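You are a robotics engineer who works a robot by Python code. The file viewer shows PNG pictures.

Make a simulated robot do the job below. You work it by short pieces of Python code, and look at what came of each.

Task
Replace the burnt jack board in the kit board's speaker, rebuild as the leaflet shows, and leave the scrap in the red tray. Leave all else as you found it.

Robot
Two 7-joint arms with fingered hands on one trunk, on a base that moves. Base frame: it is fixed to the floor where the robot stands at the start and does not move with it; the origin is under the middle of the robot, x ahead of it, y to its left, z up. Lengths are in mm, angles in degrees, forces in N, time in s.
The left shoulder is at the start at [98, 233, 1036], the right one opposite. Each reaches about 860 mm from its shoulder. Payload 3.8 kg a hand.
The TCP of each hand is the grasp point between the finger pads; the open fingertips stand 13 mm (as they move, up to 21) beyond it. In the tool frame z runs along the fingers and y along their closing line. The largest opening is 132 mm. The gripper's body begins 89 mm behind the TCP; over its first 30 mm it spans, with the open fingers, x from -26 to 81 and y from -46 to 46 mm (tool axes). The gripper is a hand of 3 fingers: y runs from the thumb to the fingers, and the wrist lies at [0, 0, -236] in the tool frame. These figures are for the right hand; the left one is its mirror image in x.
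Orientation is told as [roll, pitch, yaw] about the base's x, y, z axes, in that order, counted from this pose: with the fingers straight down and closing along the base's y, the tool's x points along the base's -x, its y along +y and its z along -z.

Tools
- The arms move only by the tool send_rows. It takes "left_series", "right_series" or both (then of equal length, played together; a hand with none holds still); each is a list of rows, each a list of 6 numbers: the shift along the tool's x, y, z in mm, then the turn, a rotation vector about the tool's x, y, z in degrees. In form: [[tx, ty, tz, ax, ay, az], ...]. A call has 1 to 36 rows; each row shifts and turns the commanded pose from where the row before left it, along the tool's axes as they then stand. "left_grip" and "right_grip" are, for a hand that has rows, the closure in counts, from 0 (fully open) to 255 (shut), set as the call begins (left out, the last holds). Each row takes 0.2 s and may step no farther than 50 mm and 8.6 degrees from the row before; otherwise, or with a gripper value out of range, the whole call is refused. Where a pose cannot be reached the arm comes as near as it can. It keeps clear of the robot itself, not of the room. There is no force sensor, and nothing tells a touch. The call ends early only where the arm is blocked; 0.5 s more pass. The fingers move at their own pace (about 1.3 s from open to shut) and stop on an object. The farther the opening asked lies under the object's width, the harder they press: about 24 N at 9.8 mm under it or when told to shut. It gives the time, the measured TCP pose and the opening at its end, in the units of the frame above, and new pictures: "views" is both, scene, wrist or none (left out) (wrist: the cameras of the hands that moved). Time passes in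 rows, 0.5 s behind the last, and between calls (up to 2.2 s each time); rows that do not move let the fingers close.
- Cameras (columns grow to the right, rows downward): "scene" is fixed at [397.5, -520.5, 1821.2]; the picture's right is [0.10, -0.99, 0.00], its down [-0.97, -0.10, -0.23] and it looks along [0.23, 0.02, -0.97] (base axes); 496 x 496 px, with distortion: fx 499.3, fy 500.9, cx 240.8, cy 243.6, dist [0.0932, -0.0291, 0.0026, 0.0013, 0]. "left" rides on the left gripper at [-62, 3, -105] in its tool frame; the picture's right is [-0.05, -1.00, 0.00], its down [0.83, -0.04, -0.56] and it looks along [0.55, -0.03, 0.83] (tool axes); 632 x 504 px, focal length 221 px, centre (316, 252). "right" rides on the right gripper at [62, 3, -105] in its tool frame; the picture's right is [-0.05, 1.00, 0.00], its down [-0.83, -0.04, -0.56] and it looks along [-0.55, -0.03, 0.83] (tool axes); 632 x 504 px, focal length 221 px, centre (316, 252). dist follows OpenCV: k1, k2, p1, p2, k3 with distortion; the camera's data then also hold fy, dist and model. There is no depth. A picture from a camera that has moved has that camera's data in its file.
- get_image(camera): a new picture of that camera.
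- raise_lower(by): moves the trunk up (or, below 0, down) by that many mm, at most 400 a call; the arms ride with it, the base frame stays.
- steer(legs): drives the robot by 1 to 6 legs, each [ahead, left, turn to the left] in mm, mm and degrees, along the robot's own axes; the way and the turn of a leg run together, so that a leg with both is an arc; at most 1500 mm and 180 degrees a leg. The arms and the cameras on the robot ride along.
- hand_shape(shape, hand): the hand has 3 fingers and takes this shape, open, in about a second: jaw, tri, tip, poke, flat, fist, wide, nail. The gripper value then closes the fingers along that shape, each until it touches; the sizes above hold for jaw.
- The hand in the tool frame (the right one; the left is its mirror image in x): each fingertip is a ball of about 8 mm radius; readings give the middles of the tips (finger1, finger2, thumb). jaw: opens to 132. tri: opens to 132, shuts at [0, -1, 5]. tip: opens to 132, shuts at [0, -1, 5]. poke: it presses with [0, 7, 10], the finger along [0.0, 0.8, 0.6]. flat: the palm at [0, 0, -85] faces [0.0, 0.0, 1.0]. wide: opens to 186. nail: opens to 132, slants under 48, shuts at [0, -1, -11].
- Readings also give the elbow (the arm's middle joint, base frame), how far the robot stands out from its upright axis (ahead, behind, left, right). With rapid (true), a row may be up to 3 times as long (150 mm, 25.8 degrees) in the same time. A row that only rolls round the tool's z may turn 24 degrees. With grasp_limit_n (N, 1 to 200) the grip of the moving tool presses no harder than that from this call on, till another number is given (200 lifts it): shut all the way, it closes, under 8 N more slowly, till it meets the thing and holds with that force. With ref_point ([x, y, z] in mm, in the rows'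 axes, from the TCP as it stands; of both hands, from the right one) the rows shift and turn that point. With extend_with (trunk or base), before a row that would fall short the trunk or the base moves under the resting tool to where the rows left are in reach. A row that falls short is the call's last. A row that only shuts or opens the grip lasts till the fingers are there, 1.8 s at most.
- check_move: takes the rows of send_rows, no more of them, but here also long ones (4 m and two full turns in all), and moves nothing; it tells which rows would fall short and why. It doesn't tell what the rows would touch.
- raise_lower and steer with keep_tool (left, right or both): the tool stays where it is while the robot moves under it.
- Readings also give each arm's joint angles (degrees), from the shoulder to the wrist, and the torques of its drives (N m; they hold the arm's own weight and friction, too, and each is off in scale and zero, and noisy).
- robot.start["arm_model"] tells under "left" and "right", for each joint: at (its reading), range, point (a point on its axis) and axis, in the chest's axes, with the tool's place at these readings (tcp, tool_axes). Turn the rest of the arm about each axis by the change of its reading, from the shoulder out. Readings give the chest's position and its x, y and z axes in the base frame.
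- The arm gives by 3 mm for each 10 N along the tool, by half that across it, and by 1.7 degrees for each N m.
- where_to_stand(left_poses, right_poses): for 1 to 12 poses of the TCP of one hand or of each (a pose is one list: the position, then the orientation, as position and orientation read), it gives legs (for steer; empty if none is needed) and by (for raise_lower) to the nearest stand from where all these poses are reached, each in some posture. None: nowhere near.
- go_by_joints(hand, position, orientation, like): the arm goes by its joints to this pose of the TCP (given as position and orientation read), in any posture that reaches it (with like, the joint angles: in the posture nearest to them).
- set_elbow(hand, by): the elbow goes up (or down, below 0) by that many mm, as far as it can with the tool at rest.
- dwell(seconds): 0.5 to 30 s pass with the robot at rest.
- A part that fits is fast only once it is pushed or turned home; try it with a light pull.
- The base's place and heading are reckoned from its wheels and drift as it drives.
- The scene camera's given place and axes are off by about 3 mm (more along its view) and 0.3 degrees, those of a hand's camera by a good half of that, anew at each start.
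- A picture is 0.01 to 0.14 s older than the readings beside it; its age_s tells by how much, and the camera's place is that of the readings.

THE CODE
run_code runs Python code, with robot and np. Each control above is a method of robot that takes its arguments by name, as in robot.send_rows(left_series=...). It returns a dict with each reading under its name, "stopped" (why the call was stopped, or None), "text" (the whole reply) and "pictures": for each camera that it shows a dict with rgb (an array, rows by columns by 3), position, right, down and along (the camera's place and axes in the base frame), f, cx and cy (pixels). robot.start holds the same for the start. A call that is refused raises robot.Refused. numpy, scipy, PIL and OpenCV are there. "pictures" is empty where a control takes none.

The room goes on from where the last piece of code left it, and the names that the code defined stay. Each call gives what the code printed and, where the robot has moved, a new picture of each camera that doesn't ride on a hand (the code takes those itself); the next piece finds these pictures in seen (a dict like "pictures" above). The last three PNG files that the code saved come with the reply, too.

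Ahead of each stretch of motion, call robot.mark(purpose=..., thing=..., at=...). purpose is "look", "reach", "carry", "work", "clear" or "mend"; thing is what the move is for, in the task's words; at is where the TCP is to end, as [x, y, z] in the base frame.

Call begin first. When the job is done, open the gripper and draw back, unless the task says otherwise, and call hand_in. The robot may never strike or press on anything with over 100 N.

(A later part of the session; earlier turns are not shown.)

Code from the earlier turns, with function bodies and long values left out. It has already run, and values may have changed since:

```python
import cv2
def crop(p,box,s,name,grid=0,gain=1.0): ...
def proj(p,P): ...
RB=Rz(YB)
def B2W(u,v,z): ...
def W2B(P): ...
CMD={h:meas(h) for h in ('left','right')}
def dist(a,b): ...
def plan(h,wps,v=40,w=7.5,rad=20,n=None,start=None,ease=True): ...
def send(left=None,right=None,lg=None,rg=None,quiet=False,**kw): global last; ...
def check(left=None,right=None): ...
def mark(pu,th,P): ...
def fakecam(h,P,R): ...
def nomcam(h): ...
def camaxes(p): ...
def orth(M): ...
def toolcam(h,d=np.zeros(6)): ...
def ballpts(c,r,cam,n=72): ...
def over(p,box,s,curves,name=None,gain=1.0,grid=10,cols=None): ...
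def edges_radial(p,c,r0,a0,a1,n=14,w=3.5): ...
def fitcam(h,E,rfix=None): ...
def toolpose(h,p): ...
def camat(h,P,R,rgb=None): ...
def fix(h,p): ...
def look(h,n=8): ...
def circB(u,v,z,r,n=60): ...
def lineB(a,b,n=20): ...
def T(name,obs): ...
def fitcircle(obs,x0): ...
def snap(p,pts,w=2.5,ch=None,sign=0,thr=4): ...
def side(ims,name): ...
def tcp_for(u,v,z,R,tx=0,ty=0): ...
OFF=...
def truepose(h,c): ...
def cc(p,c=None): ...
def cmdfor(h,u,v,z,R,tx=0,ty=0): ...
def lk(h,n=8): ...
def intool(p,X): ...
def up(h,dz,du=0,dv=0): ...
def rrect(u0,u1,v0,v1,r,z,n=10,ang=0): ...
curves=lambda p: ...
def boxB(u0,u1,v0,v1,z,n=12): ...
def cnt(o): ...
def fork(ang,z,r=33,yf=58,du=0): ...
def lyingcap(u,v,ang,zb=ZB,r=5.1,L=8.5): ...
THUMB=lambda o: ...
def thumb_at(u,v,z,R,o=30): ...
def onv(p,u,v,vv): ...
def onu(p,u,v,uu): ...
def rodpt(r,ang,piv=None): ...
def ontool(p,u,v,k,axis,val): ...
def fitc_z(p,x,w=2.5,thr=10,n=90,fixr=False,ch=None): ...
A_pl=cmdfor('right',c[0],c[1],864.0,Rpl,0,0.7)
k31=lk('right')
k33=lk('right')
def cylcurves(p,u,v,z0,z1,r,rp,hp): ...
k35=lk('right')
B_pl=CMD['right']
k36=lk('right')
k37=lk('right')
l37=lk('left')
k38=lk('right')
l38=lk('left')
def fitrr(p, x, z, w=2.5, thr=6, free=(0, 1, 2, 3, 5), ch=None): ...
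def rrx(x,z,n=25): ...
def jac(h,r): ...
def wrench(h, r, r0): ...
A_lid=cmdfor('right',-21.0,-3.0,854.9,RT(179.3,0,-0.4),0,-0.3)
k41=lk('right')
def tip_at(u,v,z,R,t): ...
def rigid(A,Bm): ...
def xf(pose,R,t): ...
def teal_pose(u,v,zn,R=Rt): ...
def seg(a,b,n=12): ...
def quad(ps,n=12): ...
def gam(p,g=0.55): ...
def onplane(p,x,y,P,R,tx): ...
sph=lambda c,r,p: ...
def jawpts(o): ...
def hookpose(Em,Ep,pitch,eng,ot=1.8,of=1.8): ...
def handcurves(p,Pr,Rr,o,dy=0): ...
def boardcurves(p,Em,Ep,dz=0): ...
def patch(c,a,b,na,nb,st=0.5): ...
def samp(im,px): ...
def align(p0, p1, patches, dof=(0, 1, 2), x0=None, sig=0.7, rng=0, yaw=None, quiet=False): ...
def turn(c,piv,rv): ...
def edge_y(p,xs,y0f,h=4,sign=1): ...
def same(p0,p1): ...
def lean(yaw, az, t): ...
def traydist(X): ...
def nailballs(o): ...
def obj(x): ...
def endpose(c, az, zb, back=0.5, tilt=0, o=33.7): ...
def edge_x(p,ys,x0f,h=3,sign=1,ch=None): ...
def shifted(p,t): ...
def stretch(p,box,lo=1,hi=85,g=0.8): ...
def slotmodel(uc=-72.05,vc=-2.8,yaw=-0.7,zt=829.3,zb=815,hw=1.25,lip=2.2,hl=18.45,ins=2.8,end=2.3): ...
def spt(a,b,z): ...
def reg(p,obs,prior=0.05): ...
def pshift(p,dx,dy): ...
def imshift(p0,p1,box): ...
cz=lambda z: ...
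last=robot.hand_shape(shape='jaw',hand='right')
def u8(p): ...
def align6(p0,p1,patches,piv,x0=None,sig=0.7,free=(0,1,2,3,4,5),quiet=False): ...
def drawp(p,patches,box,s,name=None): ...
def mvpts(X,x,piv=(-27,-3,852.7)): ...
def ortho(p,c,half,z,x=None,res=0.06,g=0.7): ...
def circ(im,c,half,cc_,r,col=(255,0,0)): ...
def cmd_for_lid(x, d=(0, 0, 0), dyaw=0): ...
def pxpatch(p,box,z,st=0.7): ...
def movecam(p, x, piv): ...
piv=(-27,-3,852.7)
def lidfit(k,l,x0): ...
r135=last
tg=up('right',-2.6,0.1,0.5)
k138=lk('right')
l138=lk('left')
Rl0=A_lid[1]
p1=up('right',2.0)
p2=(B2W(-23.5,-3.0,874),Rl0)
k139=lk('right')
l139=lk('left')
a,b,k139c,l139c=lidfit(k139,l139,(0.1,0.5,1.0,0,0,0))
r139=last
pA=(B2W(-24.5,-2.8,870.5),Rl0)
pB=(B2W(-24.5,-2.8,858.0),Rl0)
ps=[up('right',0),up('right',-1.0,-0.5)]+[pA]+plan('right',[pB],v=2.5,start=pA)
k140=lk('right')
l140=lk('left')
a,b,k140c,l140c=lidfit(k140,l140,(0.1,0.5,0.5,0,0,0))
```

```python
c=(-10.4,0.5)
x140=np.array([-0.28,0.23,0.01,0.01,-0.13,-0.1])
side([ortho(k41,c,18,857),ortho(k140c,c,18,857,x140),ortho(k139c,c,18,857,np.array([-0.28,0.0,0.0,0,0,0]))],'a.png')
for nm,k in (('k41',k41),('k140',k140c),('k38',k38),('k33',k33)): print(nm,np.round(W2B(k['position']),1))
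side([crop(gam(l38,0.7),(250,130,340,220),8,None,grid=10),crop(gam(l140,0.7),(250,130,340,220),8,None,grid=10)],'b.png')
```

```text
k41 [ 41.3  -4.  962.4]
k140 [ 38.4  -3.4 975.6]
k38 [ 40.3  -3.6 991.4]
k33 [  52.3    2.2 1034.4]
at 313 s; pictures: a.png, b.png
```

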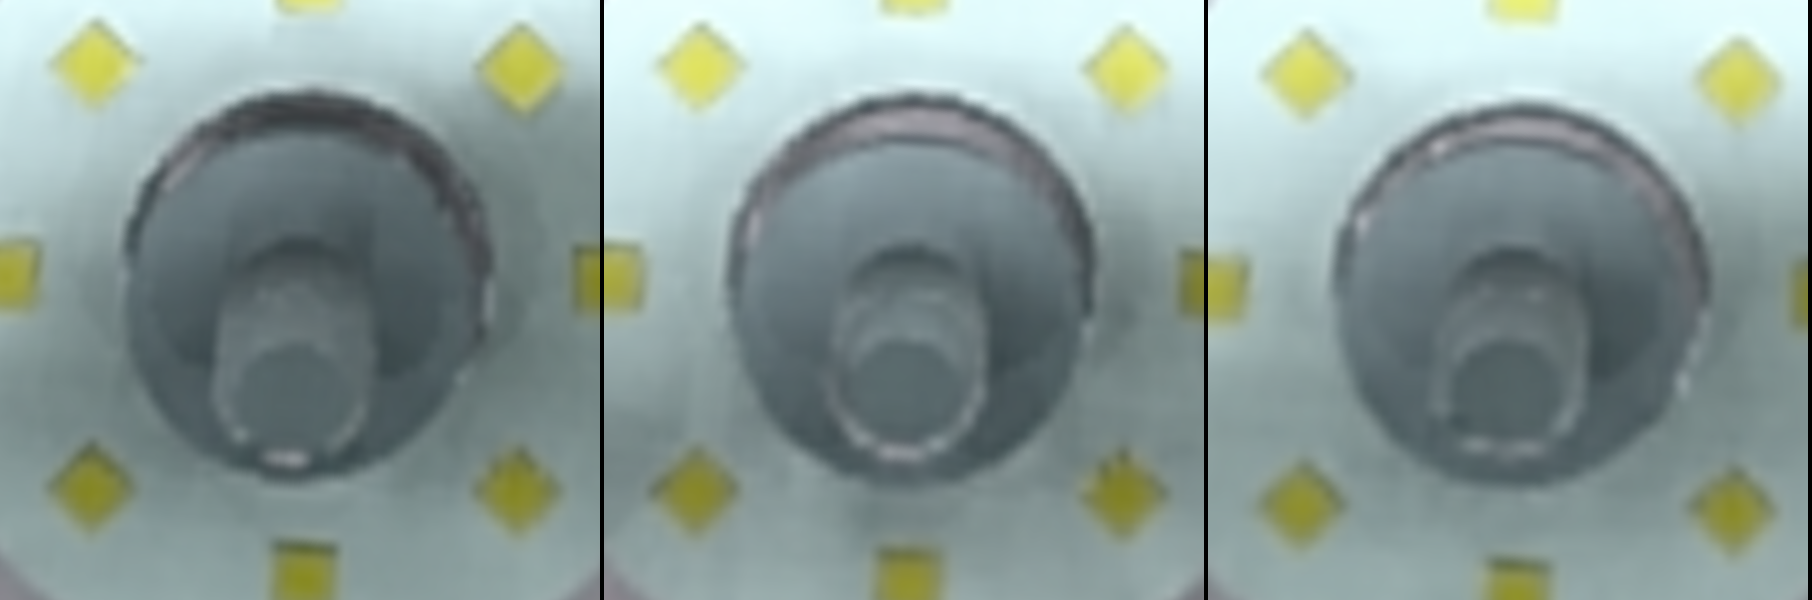

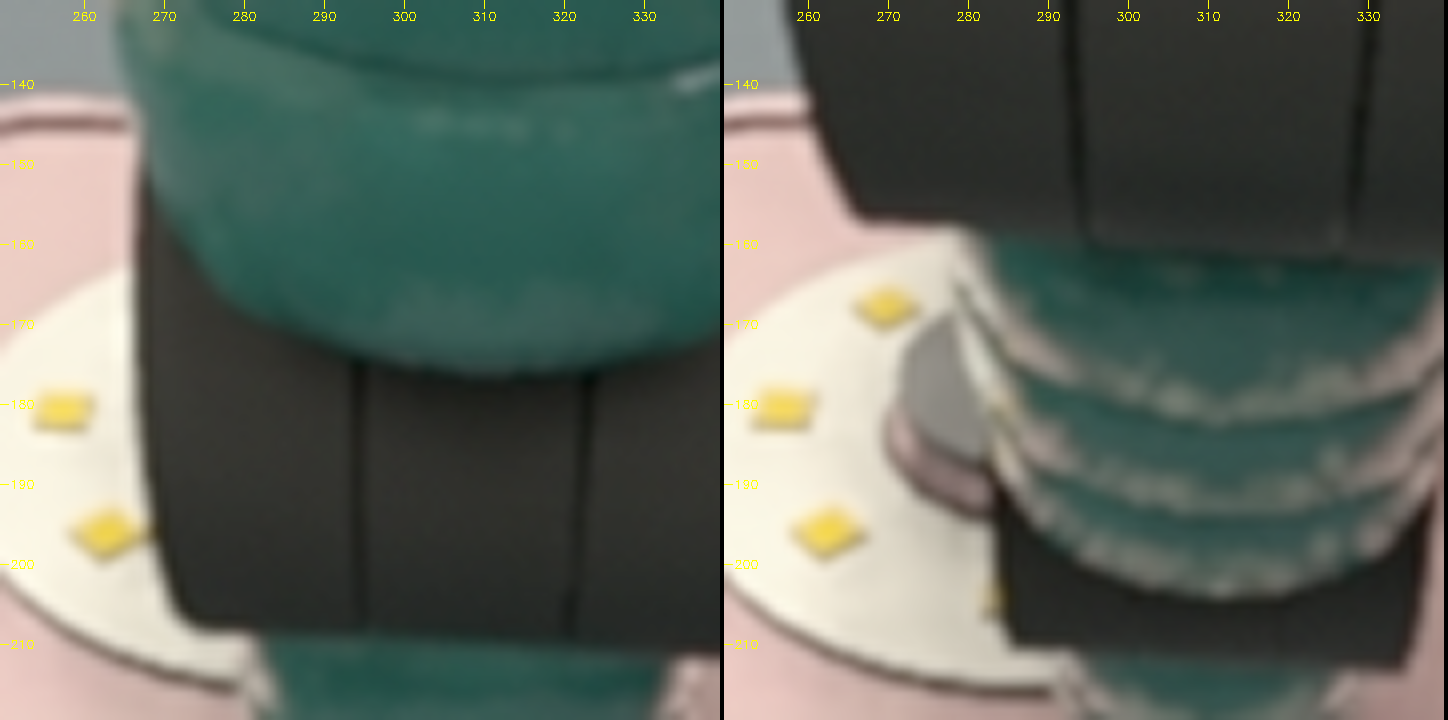

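```python
pU=(B2W(-23.5,-3.0,869.5),Rl0); pG=(B2W(-22.5,-2.8,855.6),Rl0)
mark('work','lid',pG[0])
send(right=plan('right',[pU],v=6),quiet=True)
send(right=[up('right',0.5),up('right',0)]+plan('right',[pG],v=6),rg=cnt(94))
rG=last
send(right=[CMD['right']],rg=255,grasp_limit_n=6)
k141=lk('right'); l141=lk('left')
a,b,k141c,l141c=lidfit(k141,l141,(0.1,0.5,0.,0,0,0))
r141=last
mark('work','lid',up('right',3.5)[0])
send(right=plan('right',[up('right',3.5)],v=1.5))
k142=lk('right'); l142=lk('left')
a,b,k142c,l142c=lidfit(k142,l142,(0.1,0.5,0.,0,0,0))
print(wrench('right',last,r141),wrench('left',last,r141))
side([crop(gam(l141,0.7),(170,70,470,310),3,None),crop(gam(l142,0.7),(170,70,470,310),3,None)],'a.png')
```

```text
right B [-22.5  -2.8 855.8] err [-0.  -0.   0.2] [0. 0. 0.] open 92.0 q [125.2, 67.8, -79.0, 127.8, -77.0, 85.4, -1.4] elbow [ -63.3 -298.2 1112.9]
right B [-22.6  -2.9 855.9] err [-0.1 -0.1  0.3] [0. 0. 0.] open 82.1 q [125.2, 67.9, -79.0, 127.8, -77.0, 85.3, -1.4] elbow [ -62.4 -298.8 1113.8]
right settled B [-23.2  -4.3 856.3] minus cmd [-0.7 -1.5  0.7] [0.05, 0.01, 0.03]
left settled B [-27.9  27.6 833.2] minus cmd [-2.6  0.2 -0.4] [-0.19, 0.02, -0.13]
pose [-0.84, 1.69, -2.03, 0.01, 0.03, 0.18] ncc [0.99, 0.99, 0.97, 0.98, 0.94, 1.0]
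lid R pose [-0.16, 0.4, -0.03, -0.11, -0.06, -0.02] ncc [0.98, 0.97, 0.98, 0.99, 0.97, 0.92]
pose [0.47, 1.95, 1.95, 0.03, -0.01, 0.25] ncc [1.0, 1.0, 1.0, 1.0, 1.0, 1.0, 1.0, 0.92, 1.0]
shell pose [0.05, 0.56, 0.0, 0.0, 0.0, 0.22] ncc [0.99, 0.99, 1.0]
lid L pose [-0.05, 0.54, -0.02, -0.02, 0.14, -0.24] ncc [0.97, 0.98, 0.97, 0.98, 0.97, 0.89, 0.99, 0.57]
right B [-21.5  -3.6 857.8] err [ 1.  -0.8 -1.3] [0.  0.1 0. ] open 80.1 q [125.3, 67.8, -78.8, 127.6, -76.7, 85.6, -1.5] elbow [ -62.4 -298.8 1113.8]
right settled B [-23.6  -4.3 859. ] minus cmd [-1.1 -1.5 -0.1] [0.07, 0.1, 0.06]
left settled B [-27.7  27.9 833.3] minus cmd [-2.4  0.4 -0.2] [-0.22, 0.0, -0.1]
pose [-1.16, 1.34, -0.35, 0.05, -0.0, 0.16] ncc [1.0, 0.99, 0.97, 0.98, 0.94, 1.0]
lid R pose [0.04, 0.86, 0.44, -0.76, -0.11, 0.02] ncc [0.98, 0.96, 0.98, 0.99, 0.95, 0.91]
pose [0.24, 1.68, 1.73, 0.04, -0.01, 0.21] ncc [0.99, 1.0, 0.98, 1.0, 1.0, 1.0, 1.0, 0.93, 1.0]
shell pose [0.26, 0.73, 0.0, 0.0, 0.0, 0.2] ncc [0.99, 1.0, 1.0]
lid L pose [0.22, 1.01, 0.46, -0.58, 0.37, -0.36] ncc [0.95, 0.98, 0.96, 0.92, 0.9, 0.88, 0.98, 0.61]
[  -0.4   -1.5    5.   376.8 -195.6    2.9] [  -0.2   -1.5   -0.9 -108.7    7.7  -72.3]
at 318 s; pictures: scene, a.png
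```

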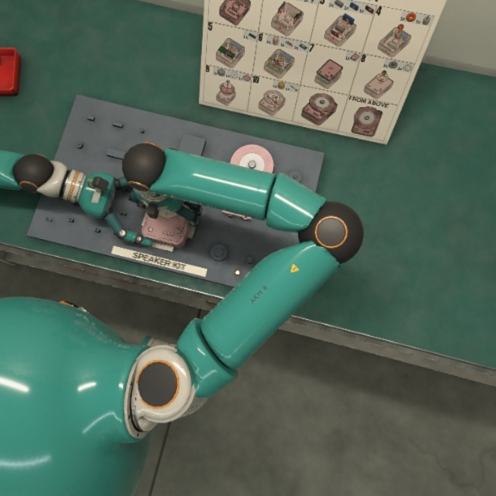

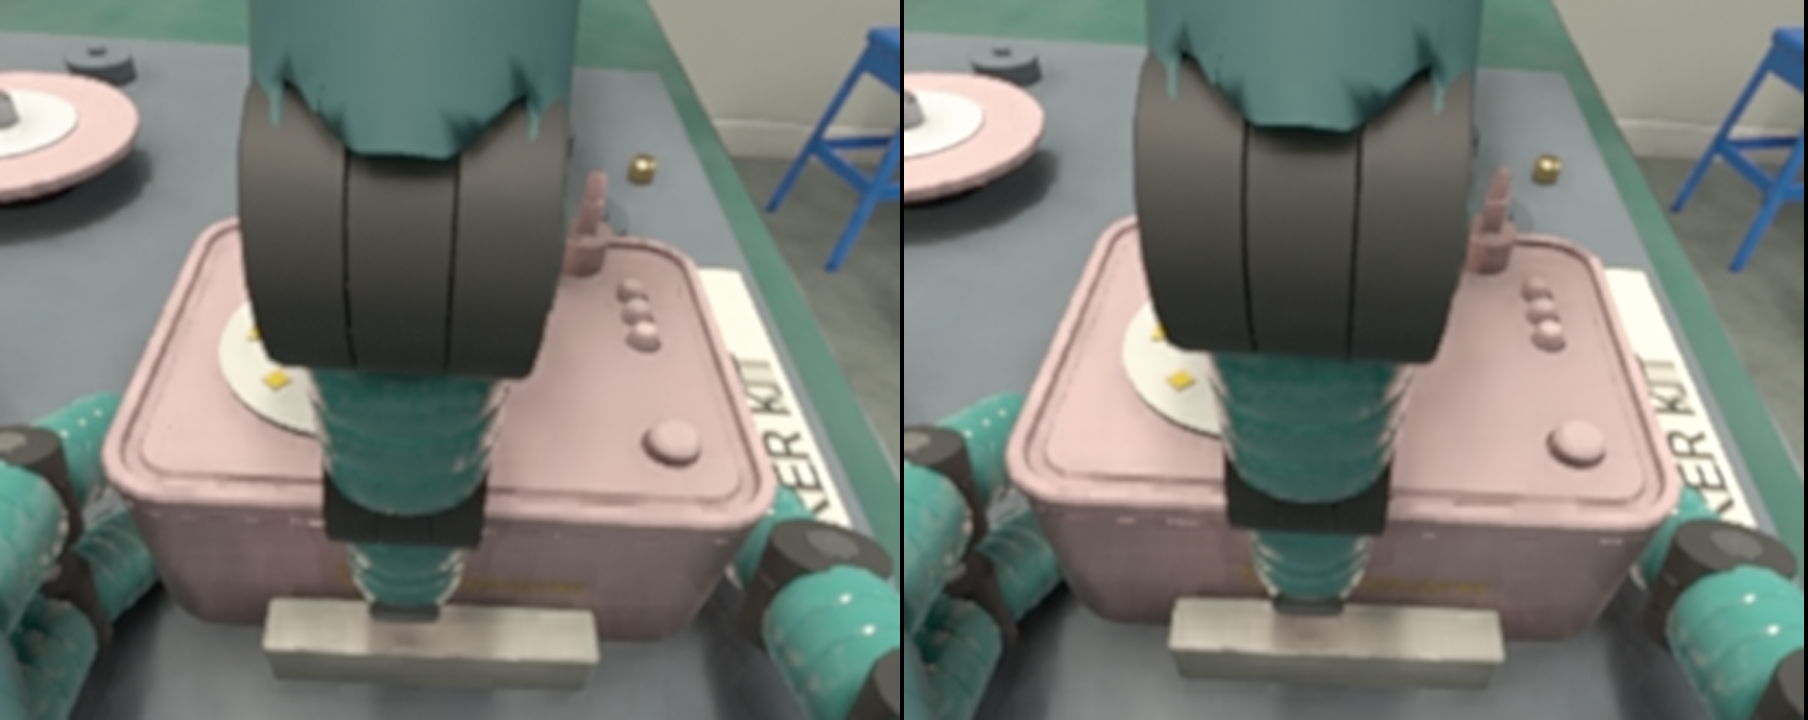

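```python
print(OFF)
tH=tip_at(-11,1.8,873.5,Rl0,[0,-24,12.4])
print(W2B(tH[0]))
mark('clear','lid',up('right',28)[0])
send(right=[up('right',-1.0)]+plan('right',[up('right',14)],v=8,start=up('right',-1.0)),rg=cnt(94),grasp_limit_n=200,quiet=True)
mark('reach','hub',tH[0])
w=(CMD['right'][0]+np.array([0,0,17.]),Rl0)
send(right=plan('right',[w,tH],v=12,rad=8),rg=cnt(44))
k143=lk('right'); l143=lk('left')
print(last['right_fingertips'])
side([crop(gam(l143,0.7),(170,70,470,310),3,None),crop(gam(k143,0.7),(200,90,430,330),4,None,grid=20)],'a.png')
```

```text
{'right': (array([-0.2,  0.2, -0.4]), array([ 0. , -0.1,  0.1])), 'left': (array([-1.2, -0.8,  0.7]), array([ 0.1, -0.1, -0.1]))}
[-11.1 -22.3 886.5]
right B [-11.1 -22.  886.1] err [-0.   0.3 -0.4] [0. 0. 0.] open 41.8 q [126.6, 71.5, -76.1, 125.2, -73.0, 89.0, -6.6] elbow [ -77.2 -313.1 1122.3]
right settled B [-10.3 -22.  886.4] minus cmd [ 0.8  0.3 -0.1] [0.04, 0.03, 0.06]
left settled B [-27.8  27.4 833.2] minus cmd [-2.5 -0.  -0.4] [-0.2, 0.02, -0.13]
[[12.3, 25.9, 4.2], [-12.2, 27.4, 5.4], [-0.4, -28.7, 2.2]]
at 321 s; pictures: scene, a.png
```

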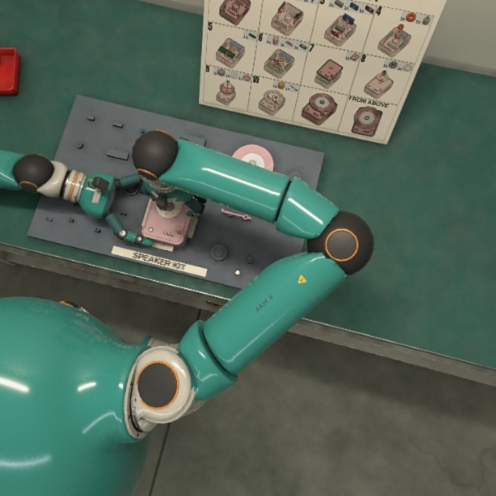

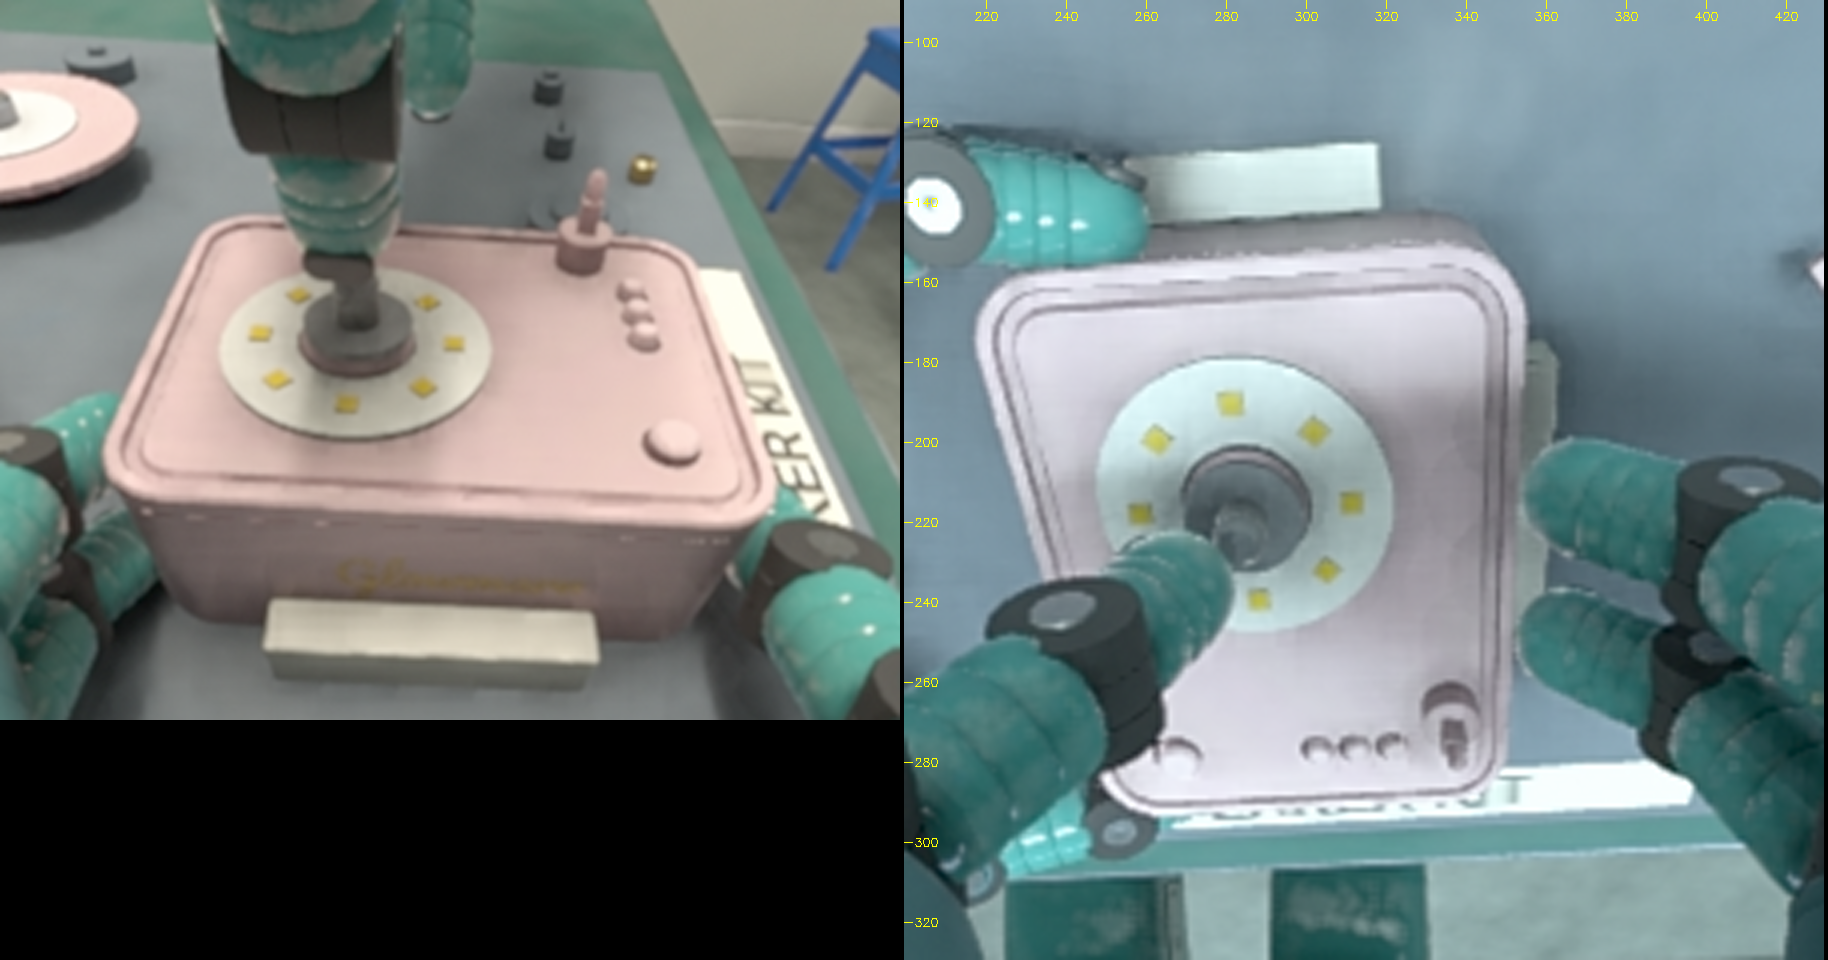

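```python
box=(255,135,325,205)
side([crop(gam(l37,0.7),box,10,None,grid=10),crop(gam(l143,0.7),box,10,None,grid=10)],'a.png')
x=align6(l143,l37,[pxpatch(l143,b,852.7,0.5) for b in [(212,205,240,232),(385,228,412,240),(345,228,385,239),(250,175,268,200),(305,180,328,202),(372,165,392,190),(380,206,405,228)]],piv); l37c=movecam(l37,x,piv)
HB=[pxpatch(l143,(270,178,306,191),858,0.4)]
print('hub z l143->l37'); align6(l143,l37c,HB,piv,free=(2,))
c=crop(gam(k143,0.7),(240,190,320,260),10,None,grid=10)
P,R=truepose('right',CMD['right'])
tb=P+R@np.array([-0.4,-28.7,3.6]); print(W2B(tb))
def drawsph(c,p,ctr,r,box,s,col=(255,0,0)):
    d=ctr-p['position']; d/=np.linalg.norm(d); a=np.cross(d,[1,0,0]); a/=np.linalg.norm(a); b=np.cross(d,a)
    q=proj(p,[ctr+r*(np.cos(t)*a+np.sin(t)*b) for t in np.linspace(0,2*np.pi,60)]); cv2.polylines(c,[((q-np.array(box[:2])+0.5)*s).astype(np.int32)],True,col,1)
def drawring(c,p,ctrB,r,box,s,col=(255,255,0)):
    q=proj(p,[B2W(ctrB[0]+r*np.cos(t),ctrB[1]+r*np.sin(t),ctrB[2]) for t in np.linspace(0,2*np.pi,60)]); cv2.polylines(c,[((q-np.array(box[:2])+0.5)*s).astype(np.int32)],True,col,1)
drawsph(c,k143,tb,8.6,(240,190),10); drawring(c,k143,(-11,1.8,869),4,(240,190),10); drawring(c,k143,(-11,1.8,858),10,(240,190),10)
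c2=crop(gam(l143,0.7),box,10,None,grid=10); drawsph(c2,l143,tb,8.6,box,10); drawring(c2,l143,(-11,1.8,869),4,box,10); drawring(c2,l143,(-11,1.8,858),10,box,10)
side([c,c2],'b.png')
```

```text
pose [-0.39, 0.51, 0.03, 0.47, 0.48, -0.99] ncc [0.9, 0.88, 0.98, 0.85, 0.81, 0.93, 0.97]
hub z l143->l37
pose [0.0, 0.0, 0.86, 0.0, 0.0, 0.0] ncc [0.57]
[-11.4   6.6 882.3]
at 321 s; pictures: a.png, b.png
```

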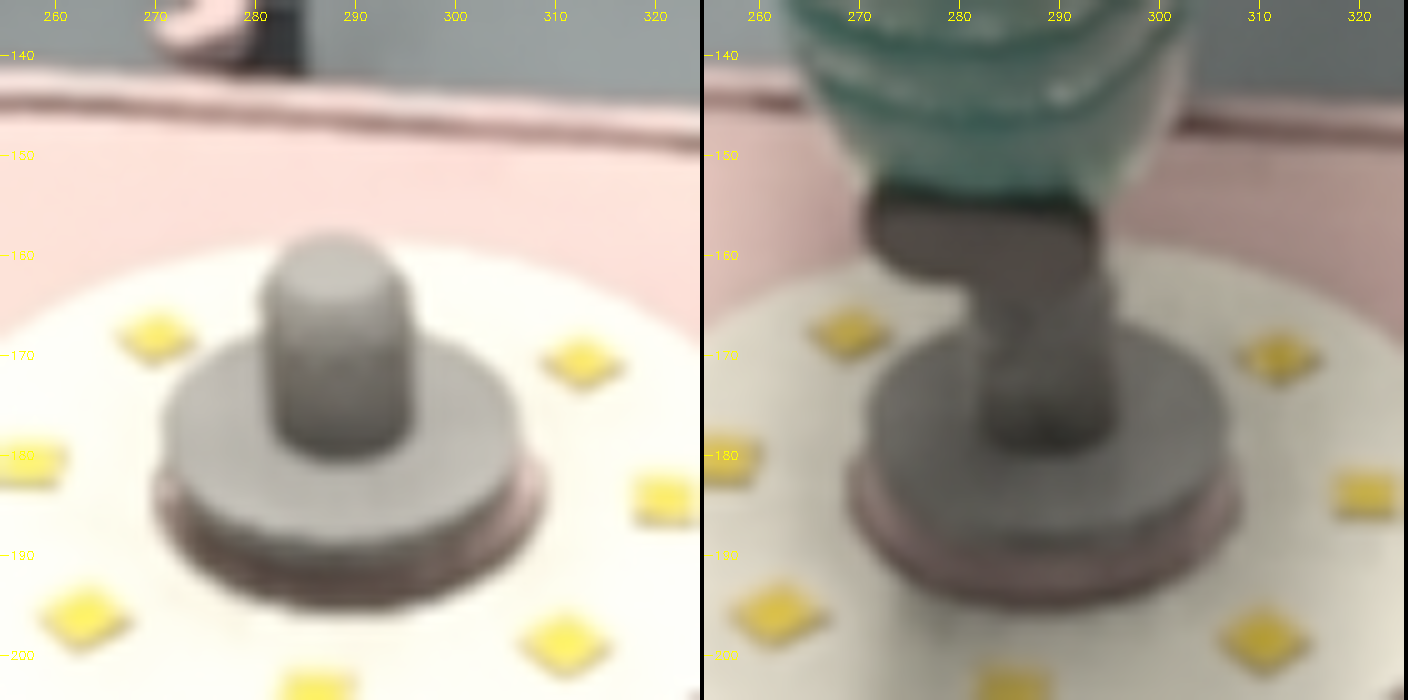

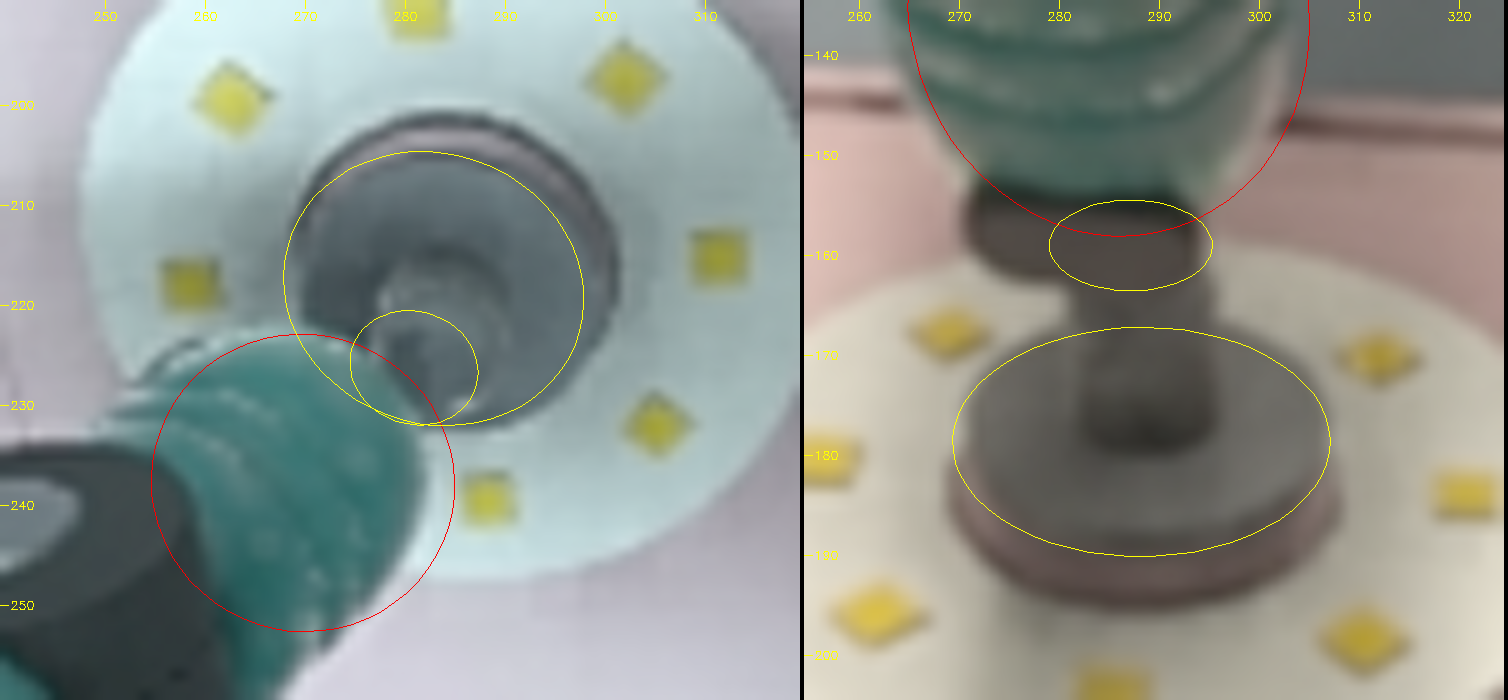

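```python
r143=last
p1=up('right',-3.0,-1.3,-6.6); p2=up('right',-15.0,-1.3,-6.6)
mark('work','hub',p2[0])
send(right=plan('right',[p1],v=4)+plan('right',[p2],v=2.5,start=p1))
k144=lk('right'); l144=lk('left')
print(wrench('right',last,r143),last['right_fingertips'])
side([crop(gam(l37,0.7),box,8,None,grid=10),crop(gam(l144,0.6),box,8,None,grid=10),crop(gam(k144,0.7),(240,190,320,260),8,None,grid=10)],'a.png')
```

```text
right B [-13.  -28.  878.2] err [-0.6  0.9  6.7] [ 0.9 -0.3  0.1] open 44.0 q [124.9, 73.2, -76.1, 126.7, -74.4, 87.5, -7.1] elbow [ -78.4 -321.4 1114.7]
right settled B [-12.2 -28.4 878.1] minus cmd [0.2 0.5 6.6] [0.86, -0.31, 0.13]
left settled B [-27.9  27.4 833.1] minus cmd [-2.6 -0.1 -0.5] [-0.19, 0.02, -0.1]
[  -1.3   -3.9  -13.3  624.1 -191.7   39.2] [[12.0, 30.2, 5.2], [-11.9, 30.1, 5.4], [-0.2, -29.9, 2.9]]
at 323 s; pictures: scene, a.png
```

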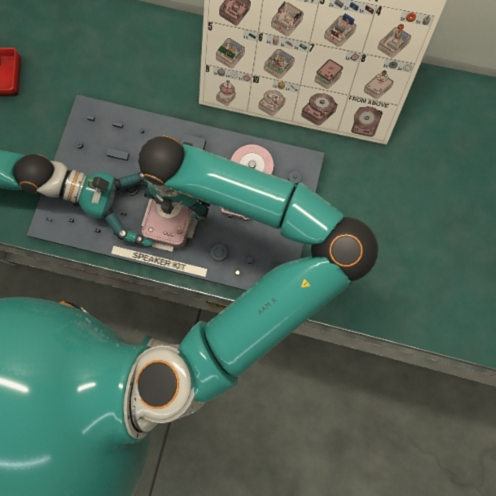

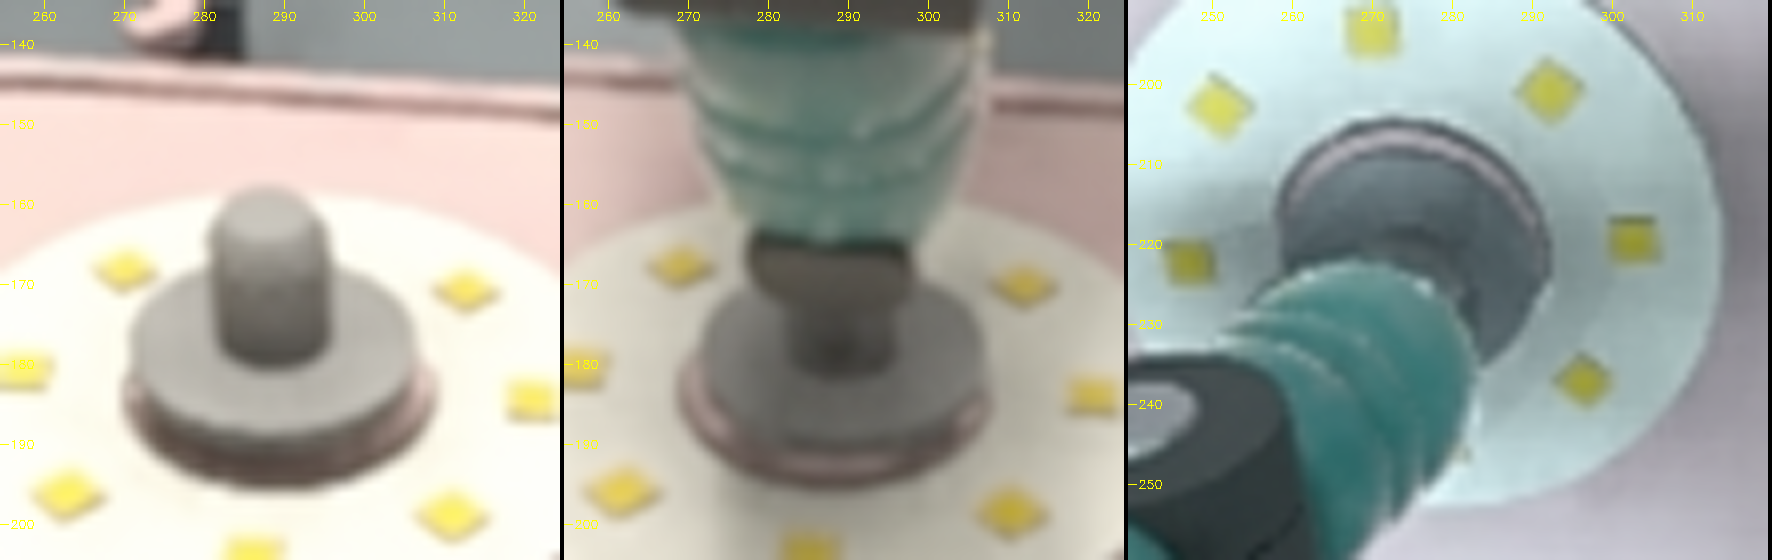

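```python
print(W2B(B_pl[0]),W2B(A_pl[0]),np.abs(B_pl[1]-A_pl[1]).max(),np.abs(B_pl[1]-Rl0).max())
hov=(B_pl[0]+np.array([0,0,24.]),B_pl[1])
p1=up('right',14)
mark('clear','hub',p1[0])
send(right=plan('right',[p1],v=7),quiet=True)
w=(B2W(20,-55,897),B_pl[1]); w2=(B2W(118,-133,880),B_pl[1])
ps=plan('right',[w,w2,hov],v=35,rad=25)
check(right=ps)
mark('reach','platter',hov[0])
send(right=ps,rg=cnt(106))
k145=lk('right'); l145=lk('left')
side([crop(gam(l37,0.7),box,8,None,grid=10),crop(gam(l145,0.7),box,8,None,grid=10)],'a.png')
side([u8(k145),u8(k37),u8(k36)],'b.png')
```

```text
[ 124.8 -139.1  832. ] [-10.2   2.6 863.8] 0.0 0.012082738358263984
7 every row is in reach
right fingertips at the last pose, as now bent (base frame): [[800.0, -529.0, 852.0], [776.0, -526.0, 852.0], [797.0, -466.0, 852.0]]
right B [ 126.5 -139.2  856.3] err [ 1.8 -0.1  0.3] [-0.4  0.1 -0.1] open 106.3 q [118.8, 76.7, -79.6, 97.8, -79.2, 89.0, -41.4] elbow [ -90.5 -342.7 1094.3]
right settled B [ 125.2 -140.1  856.9] minus cmd [ 0.4 -1.   0.9] [-0.27, 0.11, -0.24]
left settled B [-27.8  27.4 833.2] minus cmd [-2.5 -0.  -0.4] [-0.18, 0.01, -0.13]
at 326 s; pictures: scene, a.png, b.png
```

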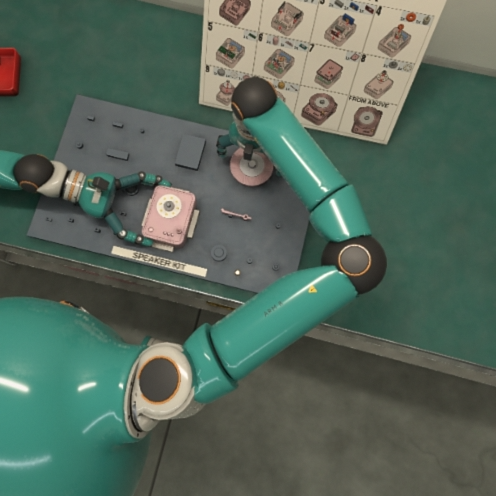

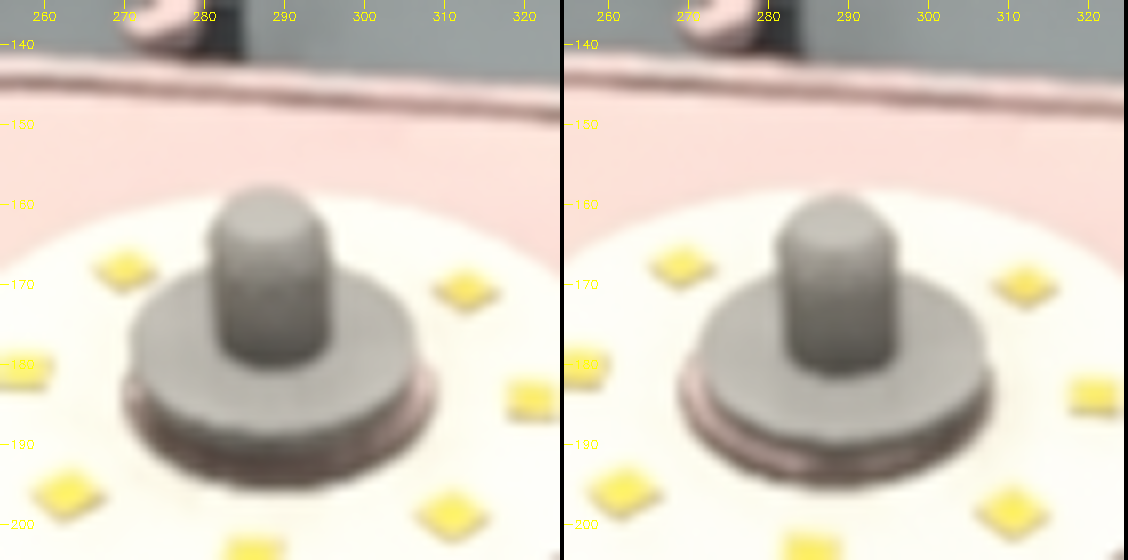

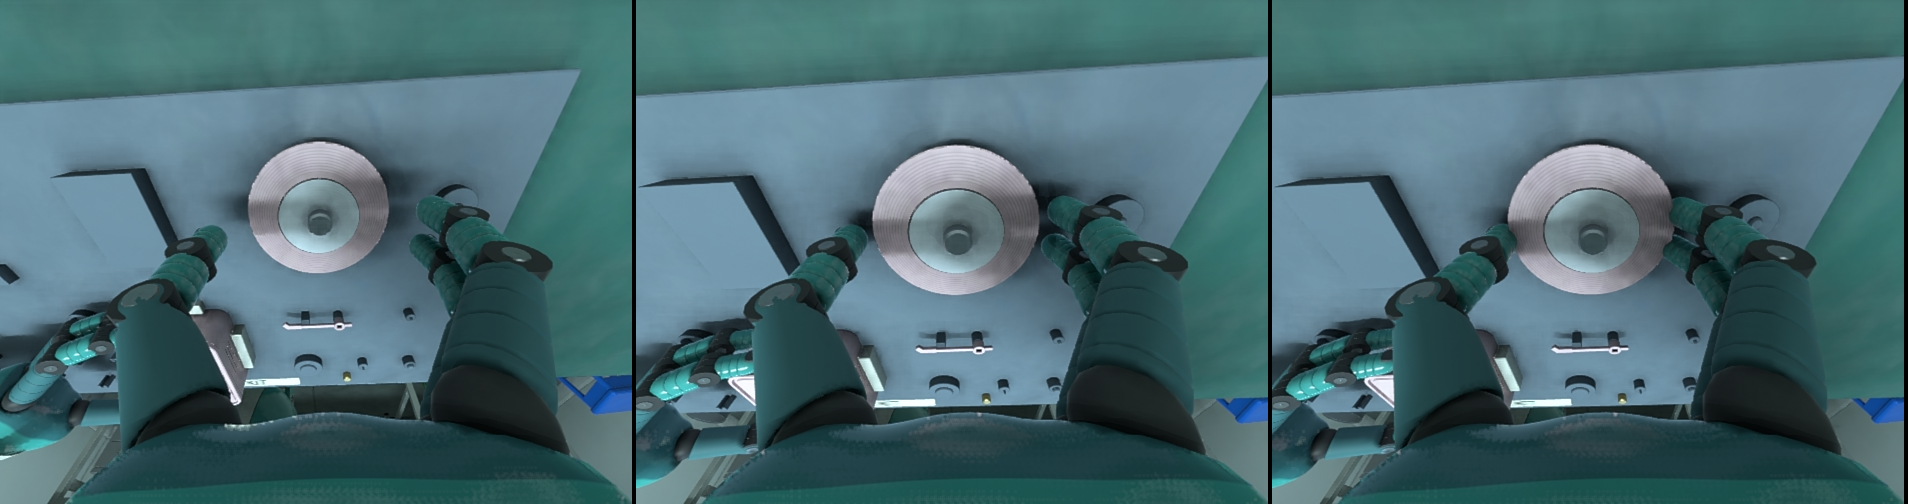

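```python
zp=829.1
PP=[pxpatch(k37,b,zp,0.6) for b in [(236,190,266,245),(375,190,400,245),(290,146,350,170),(290,272,350,296)]]
pvP=(125.6,-139,zp)
xp=align6(k37,k145,PP,pvP,free=(0,1,2))
bx=(225,135,415,305)
side([drawp(gam(k37,0.7),PP,bx,5),drawp(gam(k145,0.7),[X+RB@xp[:3] for X in PP],bx,5)],'a.png')
c=(125.6,-139)
side([ortho(k31,(-10.3,1.1),30,861.8,res=0.1),ortho(k37,c,30,zp+0.9,res=0.1),ortho(shifted(k145,-xp[:3]) if False else k145,c,30,zp+0.9,res=0.1)],'b.png')
```

```text
pose [-2.13, 0.59, -2.8, 0.0, 0.0, 0.0] ncc [0.94, 0.59, 0.96, 0.96]
at 326 s; pictures: a.png, b.png
```

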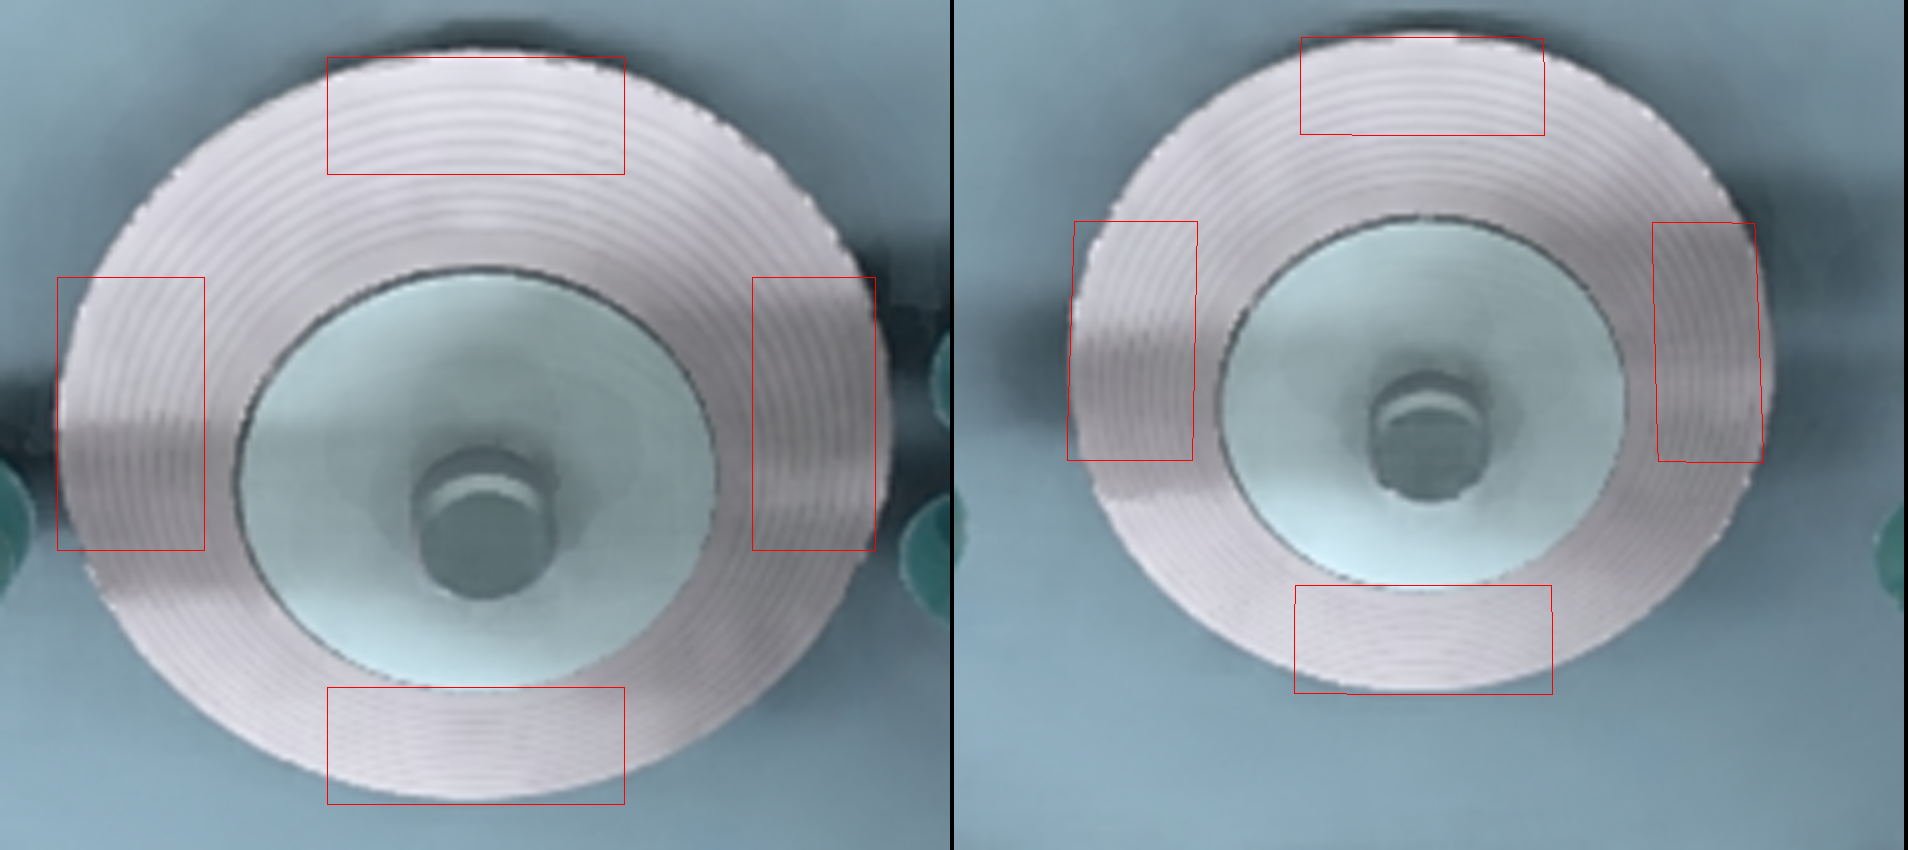

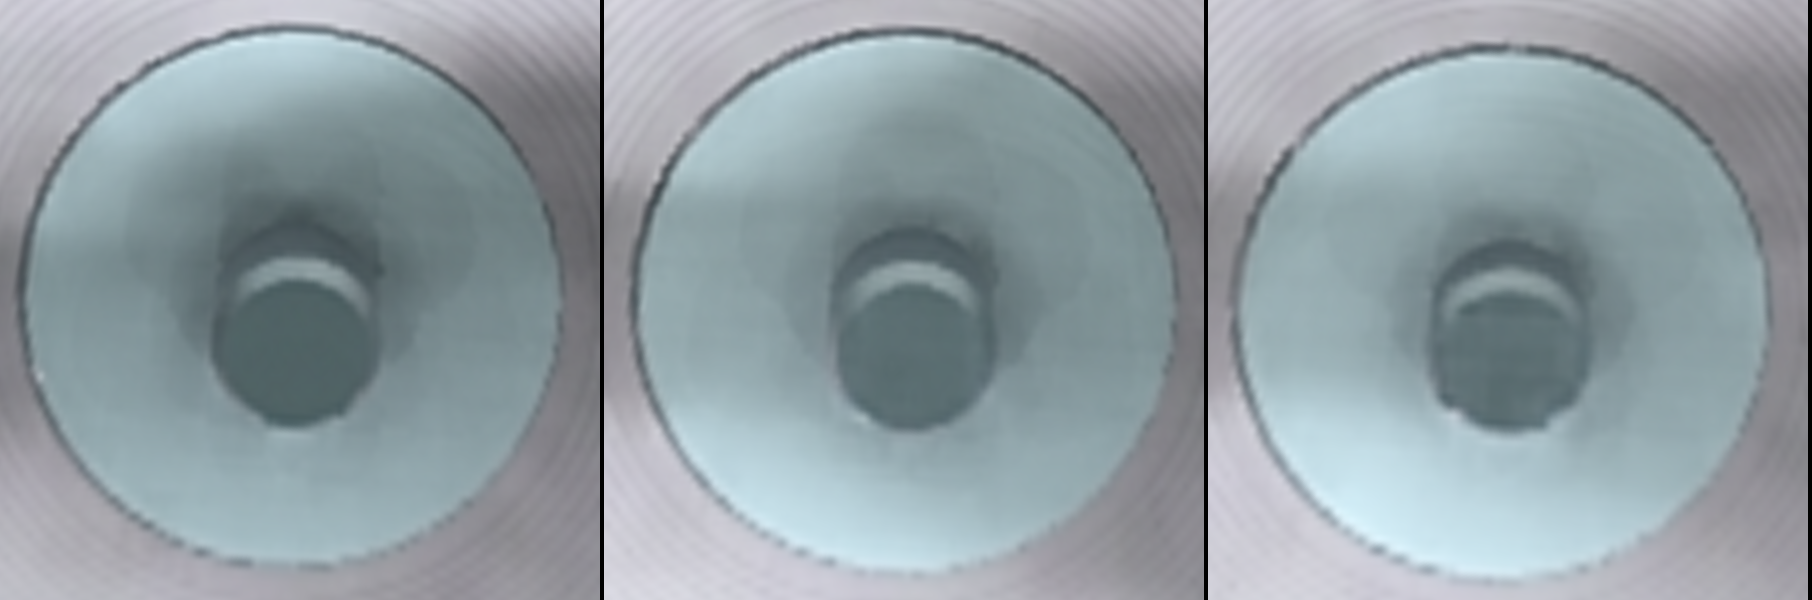

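```python
tg=(B_pl[0]+RB@np.array([-1.6,0.5,0.0]),B_pl[1])
mark('reach','platter',tg[0])
send(right=plan('right',[tg],v=10))
k146=lk('right')
PP2=[pxpatch(k37,b,zp,0.6) for b in [(232,190,256,215),(385,185,408,205),(290,141,350,160),(290,280,350,298)]]+[pxpatch(k37,(268,185,372,278),zp+0.9,0.8)]
print('vs k37',end=' '); align6(k37,same(k37,k146),PP2,pvP,free=(0,1,2))
print('vs k36',end=' '); align6(same(k37,k36),same(k37,k146),PP2,pvP,free=(0,1,2))
print('vs k31',end=' '); align6(same(k37,k31),same(k37,k146),PP2,pvP,free=(0,1,2))
print('k31->k33',end=' '); align6(same(k37,k31),same(k37,k33),PP2,pvP)
print('k31->k35',end=' '); align6(same(k37,k31),same(k37,k35),PP2,pvP)
side([u8(k146),u8(k31),u8(k33)],'a.png')
```

```text
right B [ 123.9 -138.4  832.3] err [0.7 0.2 0.3] [-0.4  0.  -0.1] open 106.3 q [116.2, 76.6, -80.1, 99.2, -81.0, 86.2, -40.6] elbow [ -92.6 -344.5 1083.1]
right settled B [ 122.7 -138.8  832.2] minus cmd [-0.4 -0.2  0.2] [-0.34, -0.02, -0.07]
vs k37 pose [0.58, -0.06, -0.71, 0.0, 0.0, 0.0] ncc [0.99, 1.0, 1.0, 0.99, 0.99]
vs k36 pose [0.39, -0.38, -0.57, 0.0, 0.0, 0.0] ncc [0.99, 0.93, 1.0, 0.99, 0.99]
vs k31 pose [1.47, 0.48, -0.84, 0.0, 0.0, 0.0] ncc [0.97, 0.86, 0.9, 0.32, 0.89]
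k31->k33 pose [1.18, 0.95, -2.67, 1.1, -5.19, -2.29] ncc [0.99, 0.89, 0.92, 0.53, 0.91]
k31->k35 pose [1.4, 0.97, -2.29, -0.49, -5.0, -1.93] ncc [0.98, 0.88, 0.9, 0.63, 0.87]
at 328 s; pictures: scene, a.png
```

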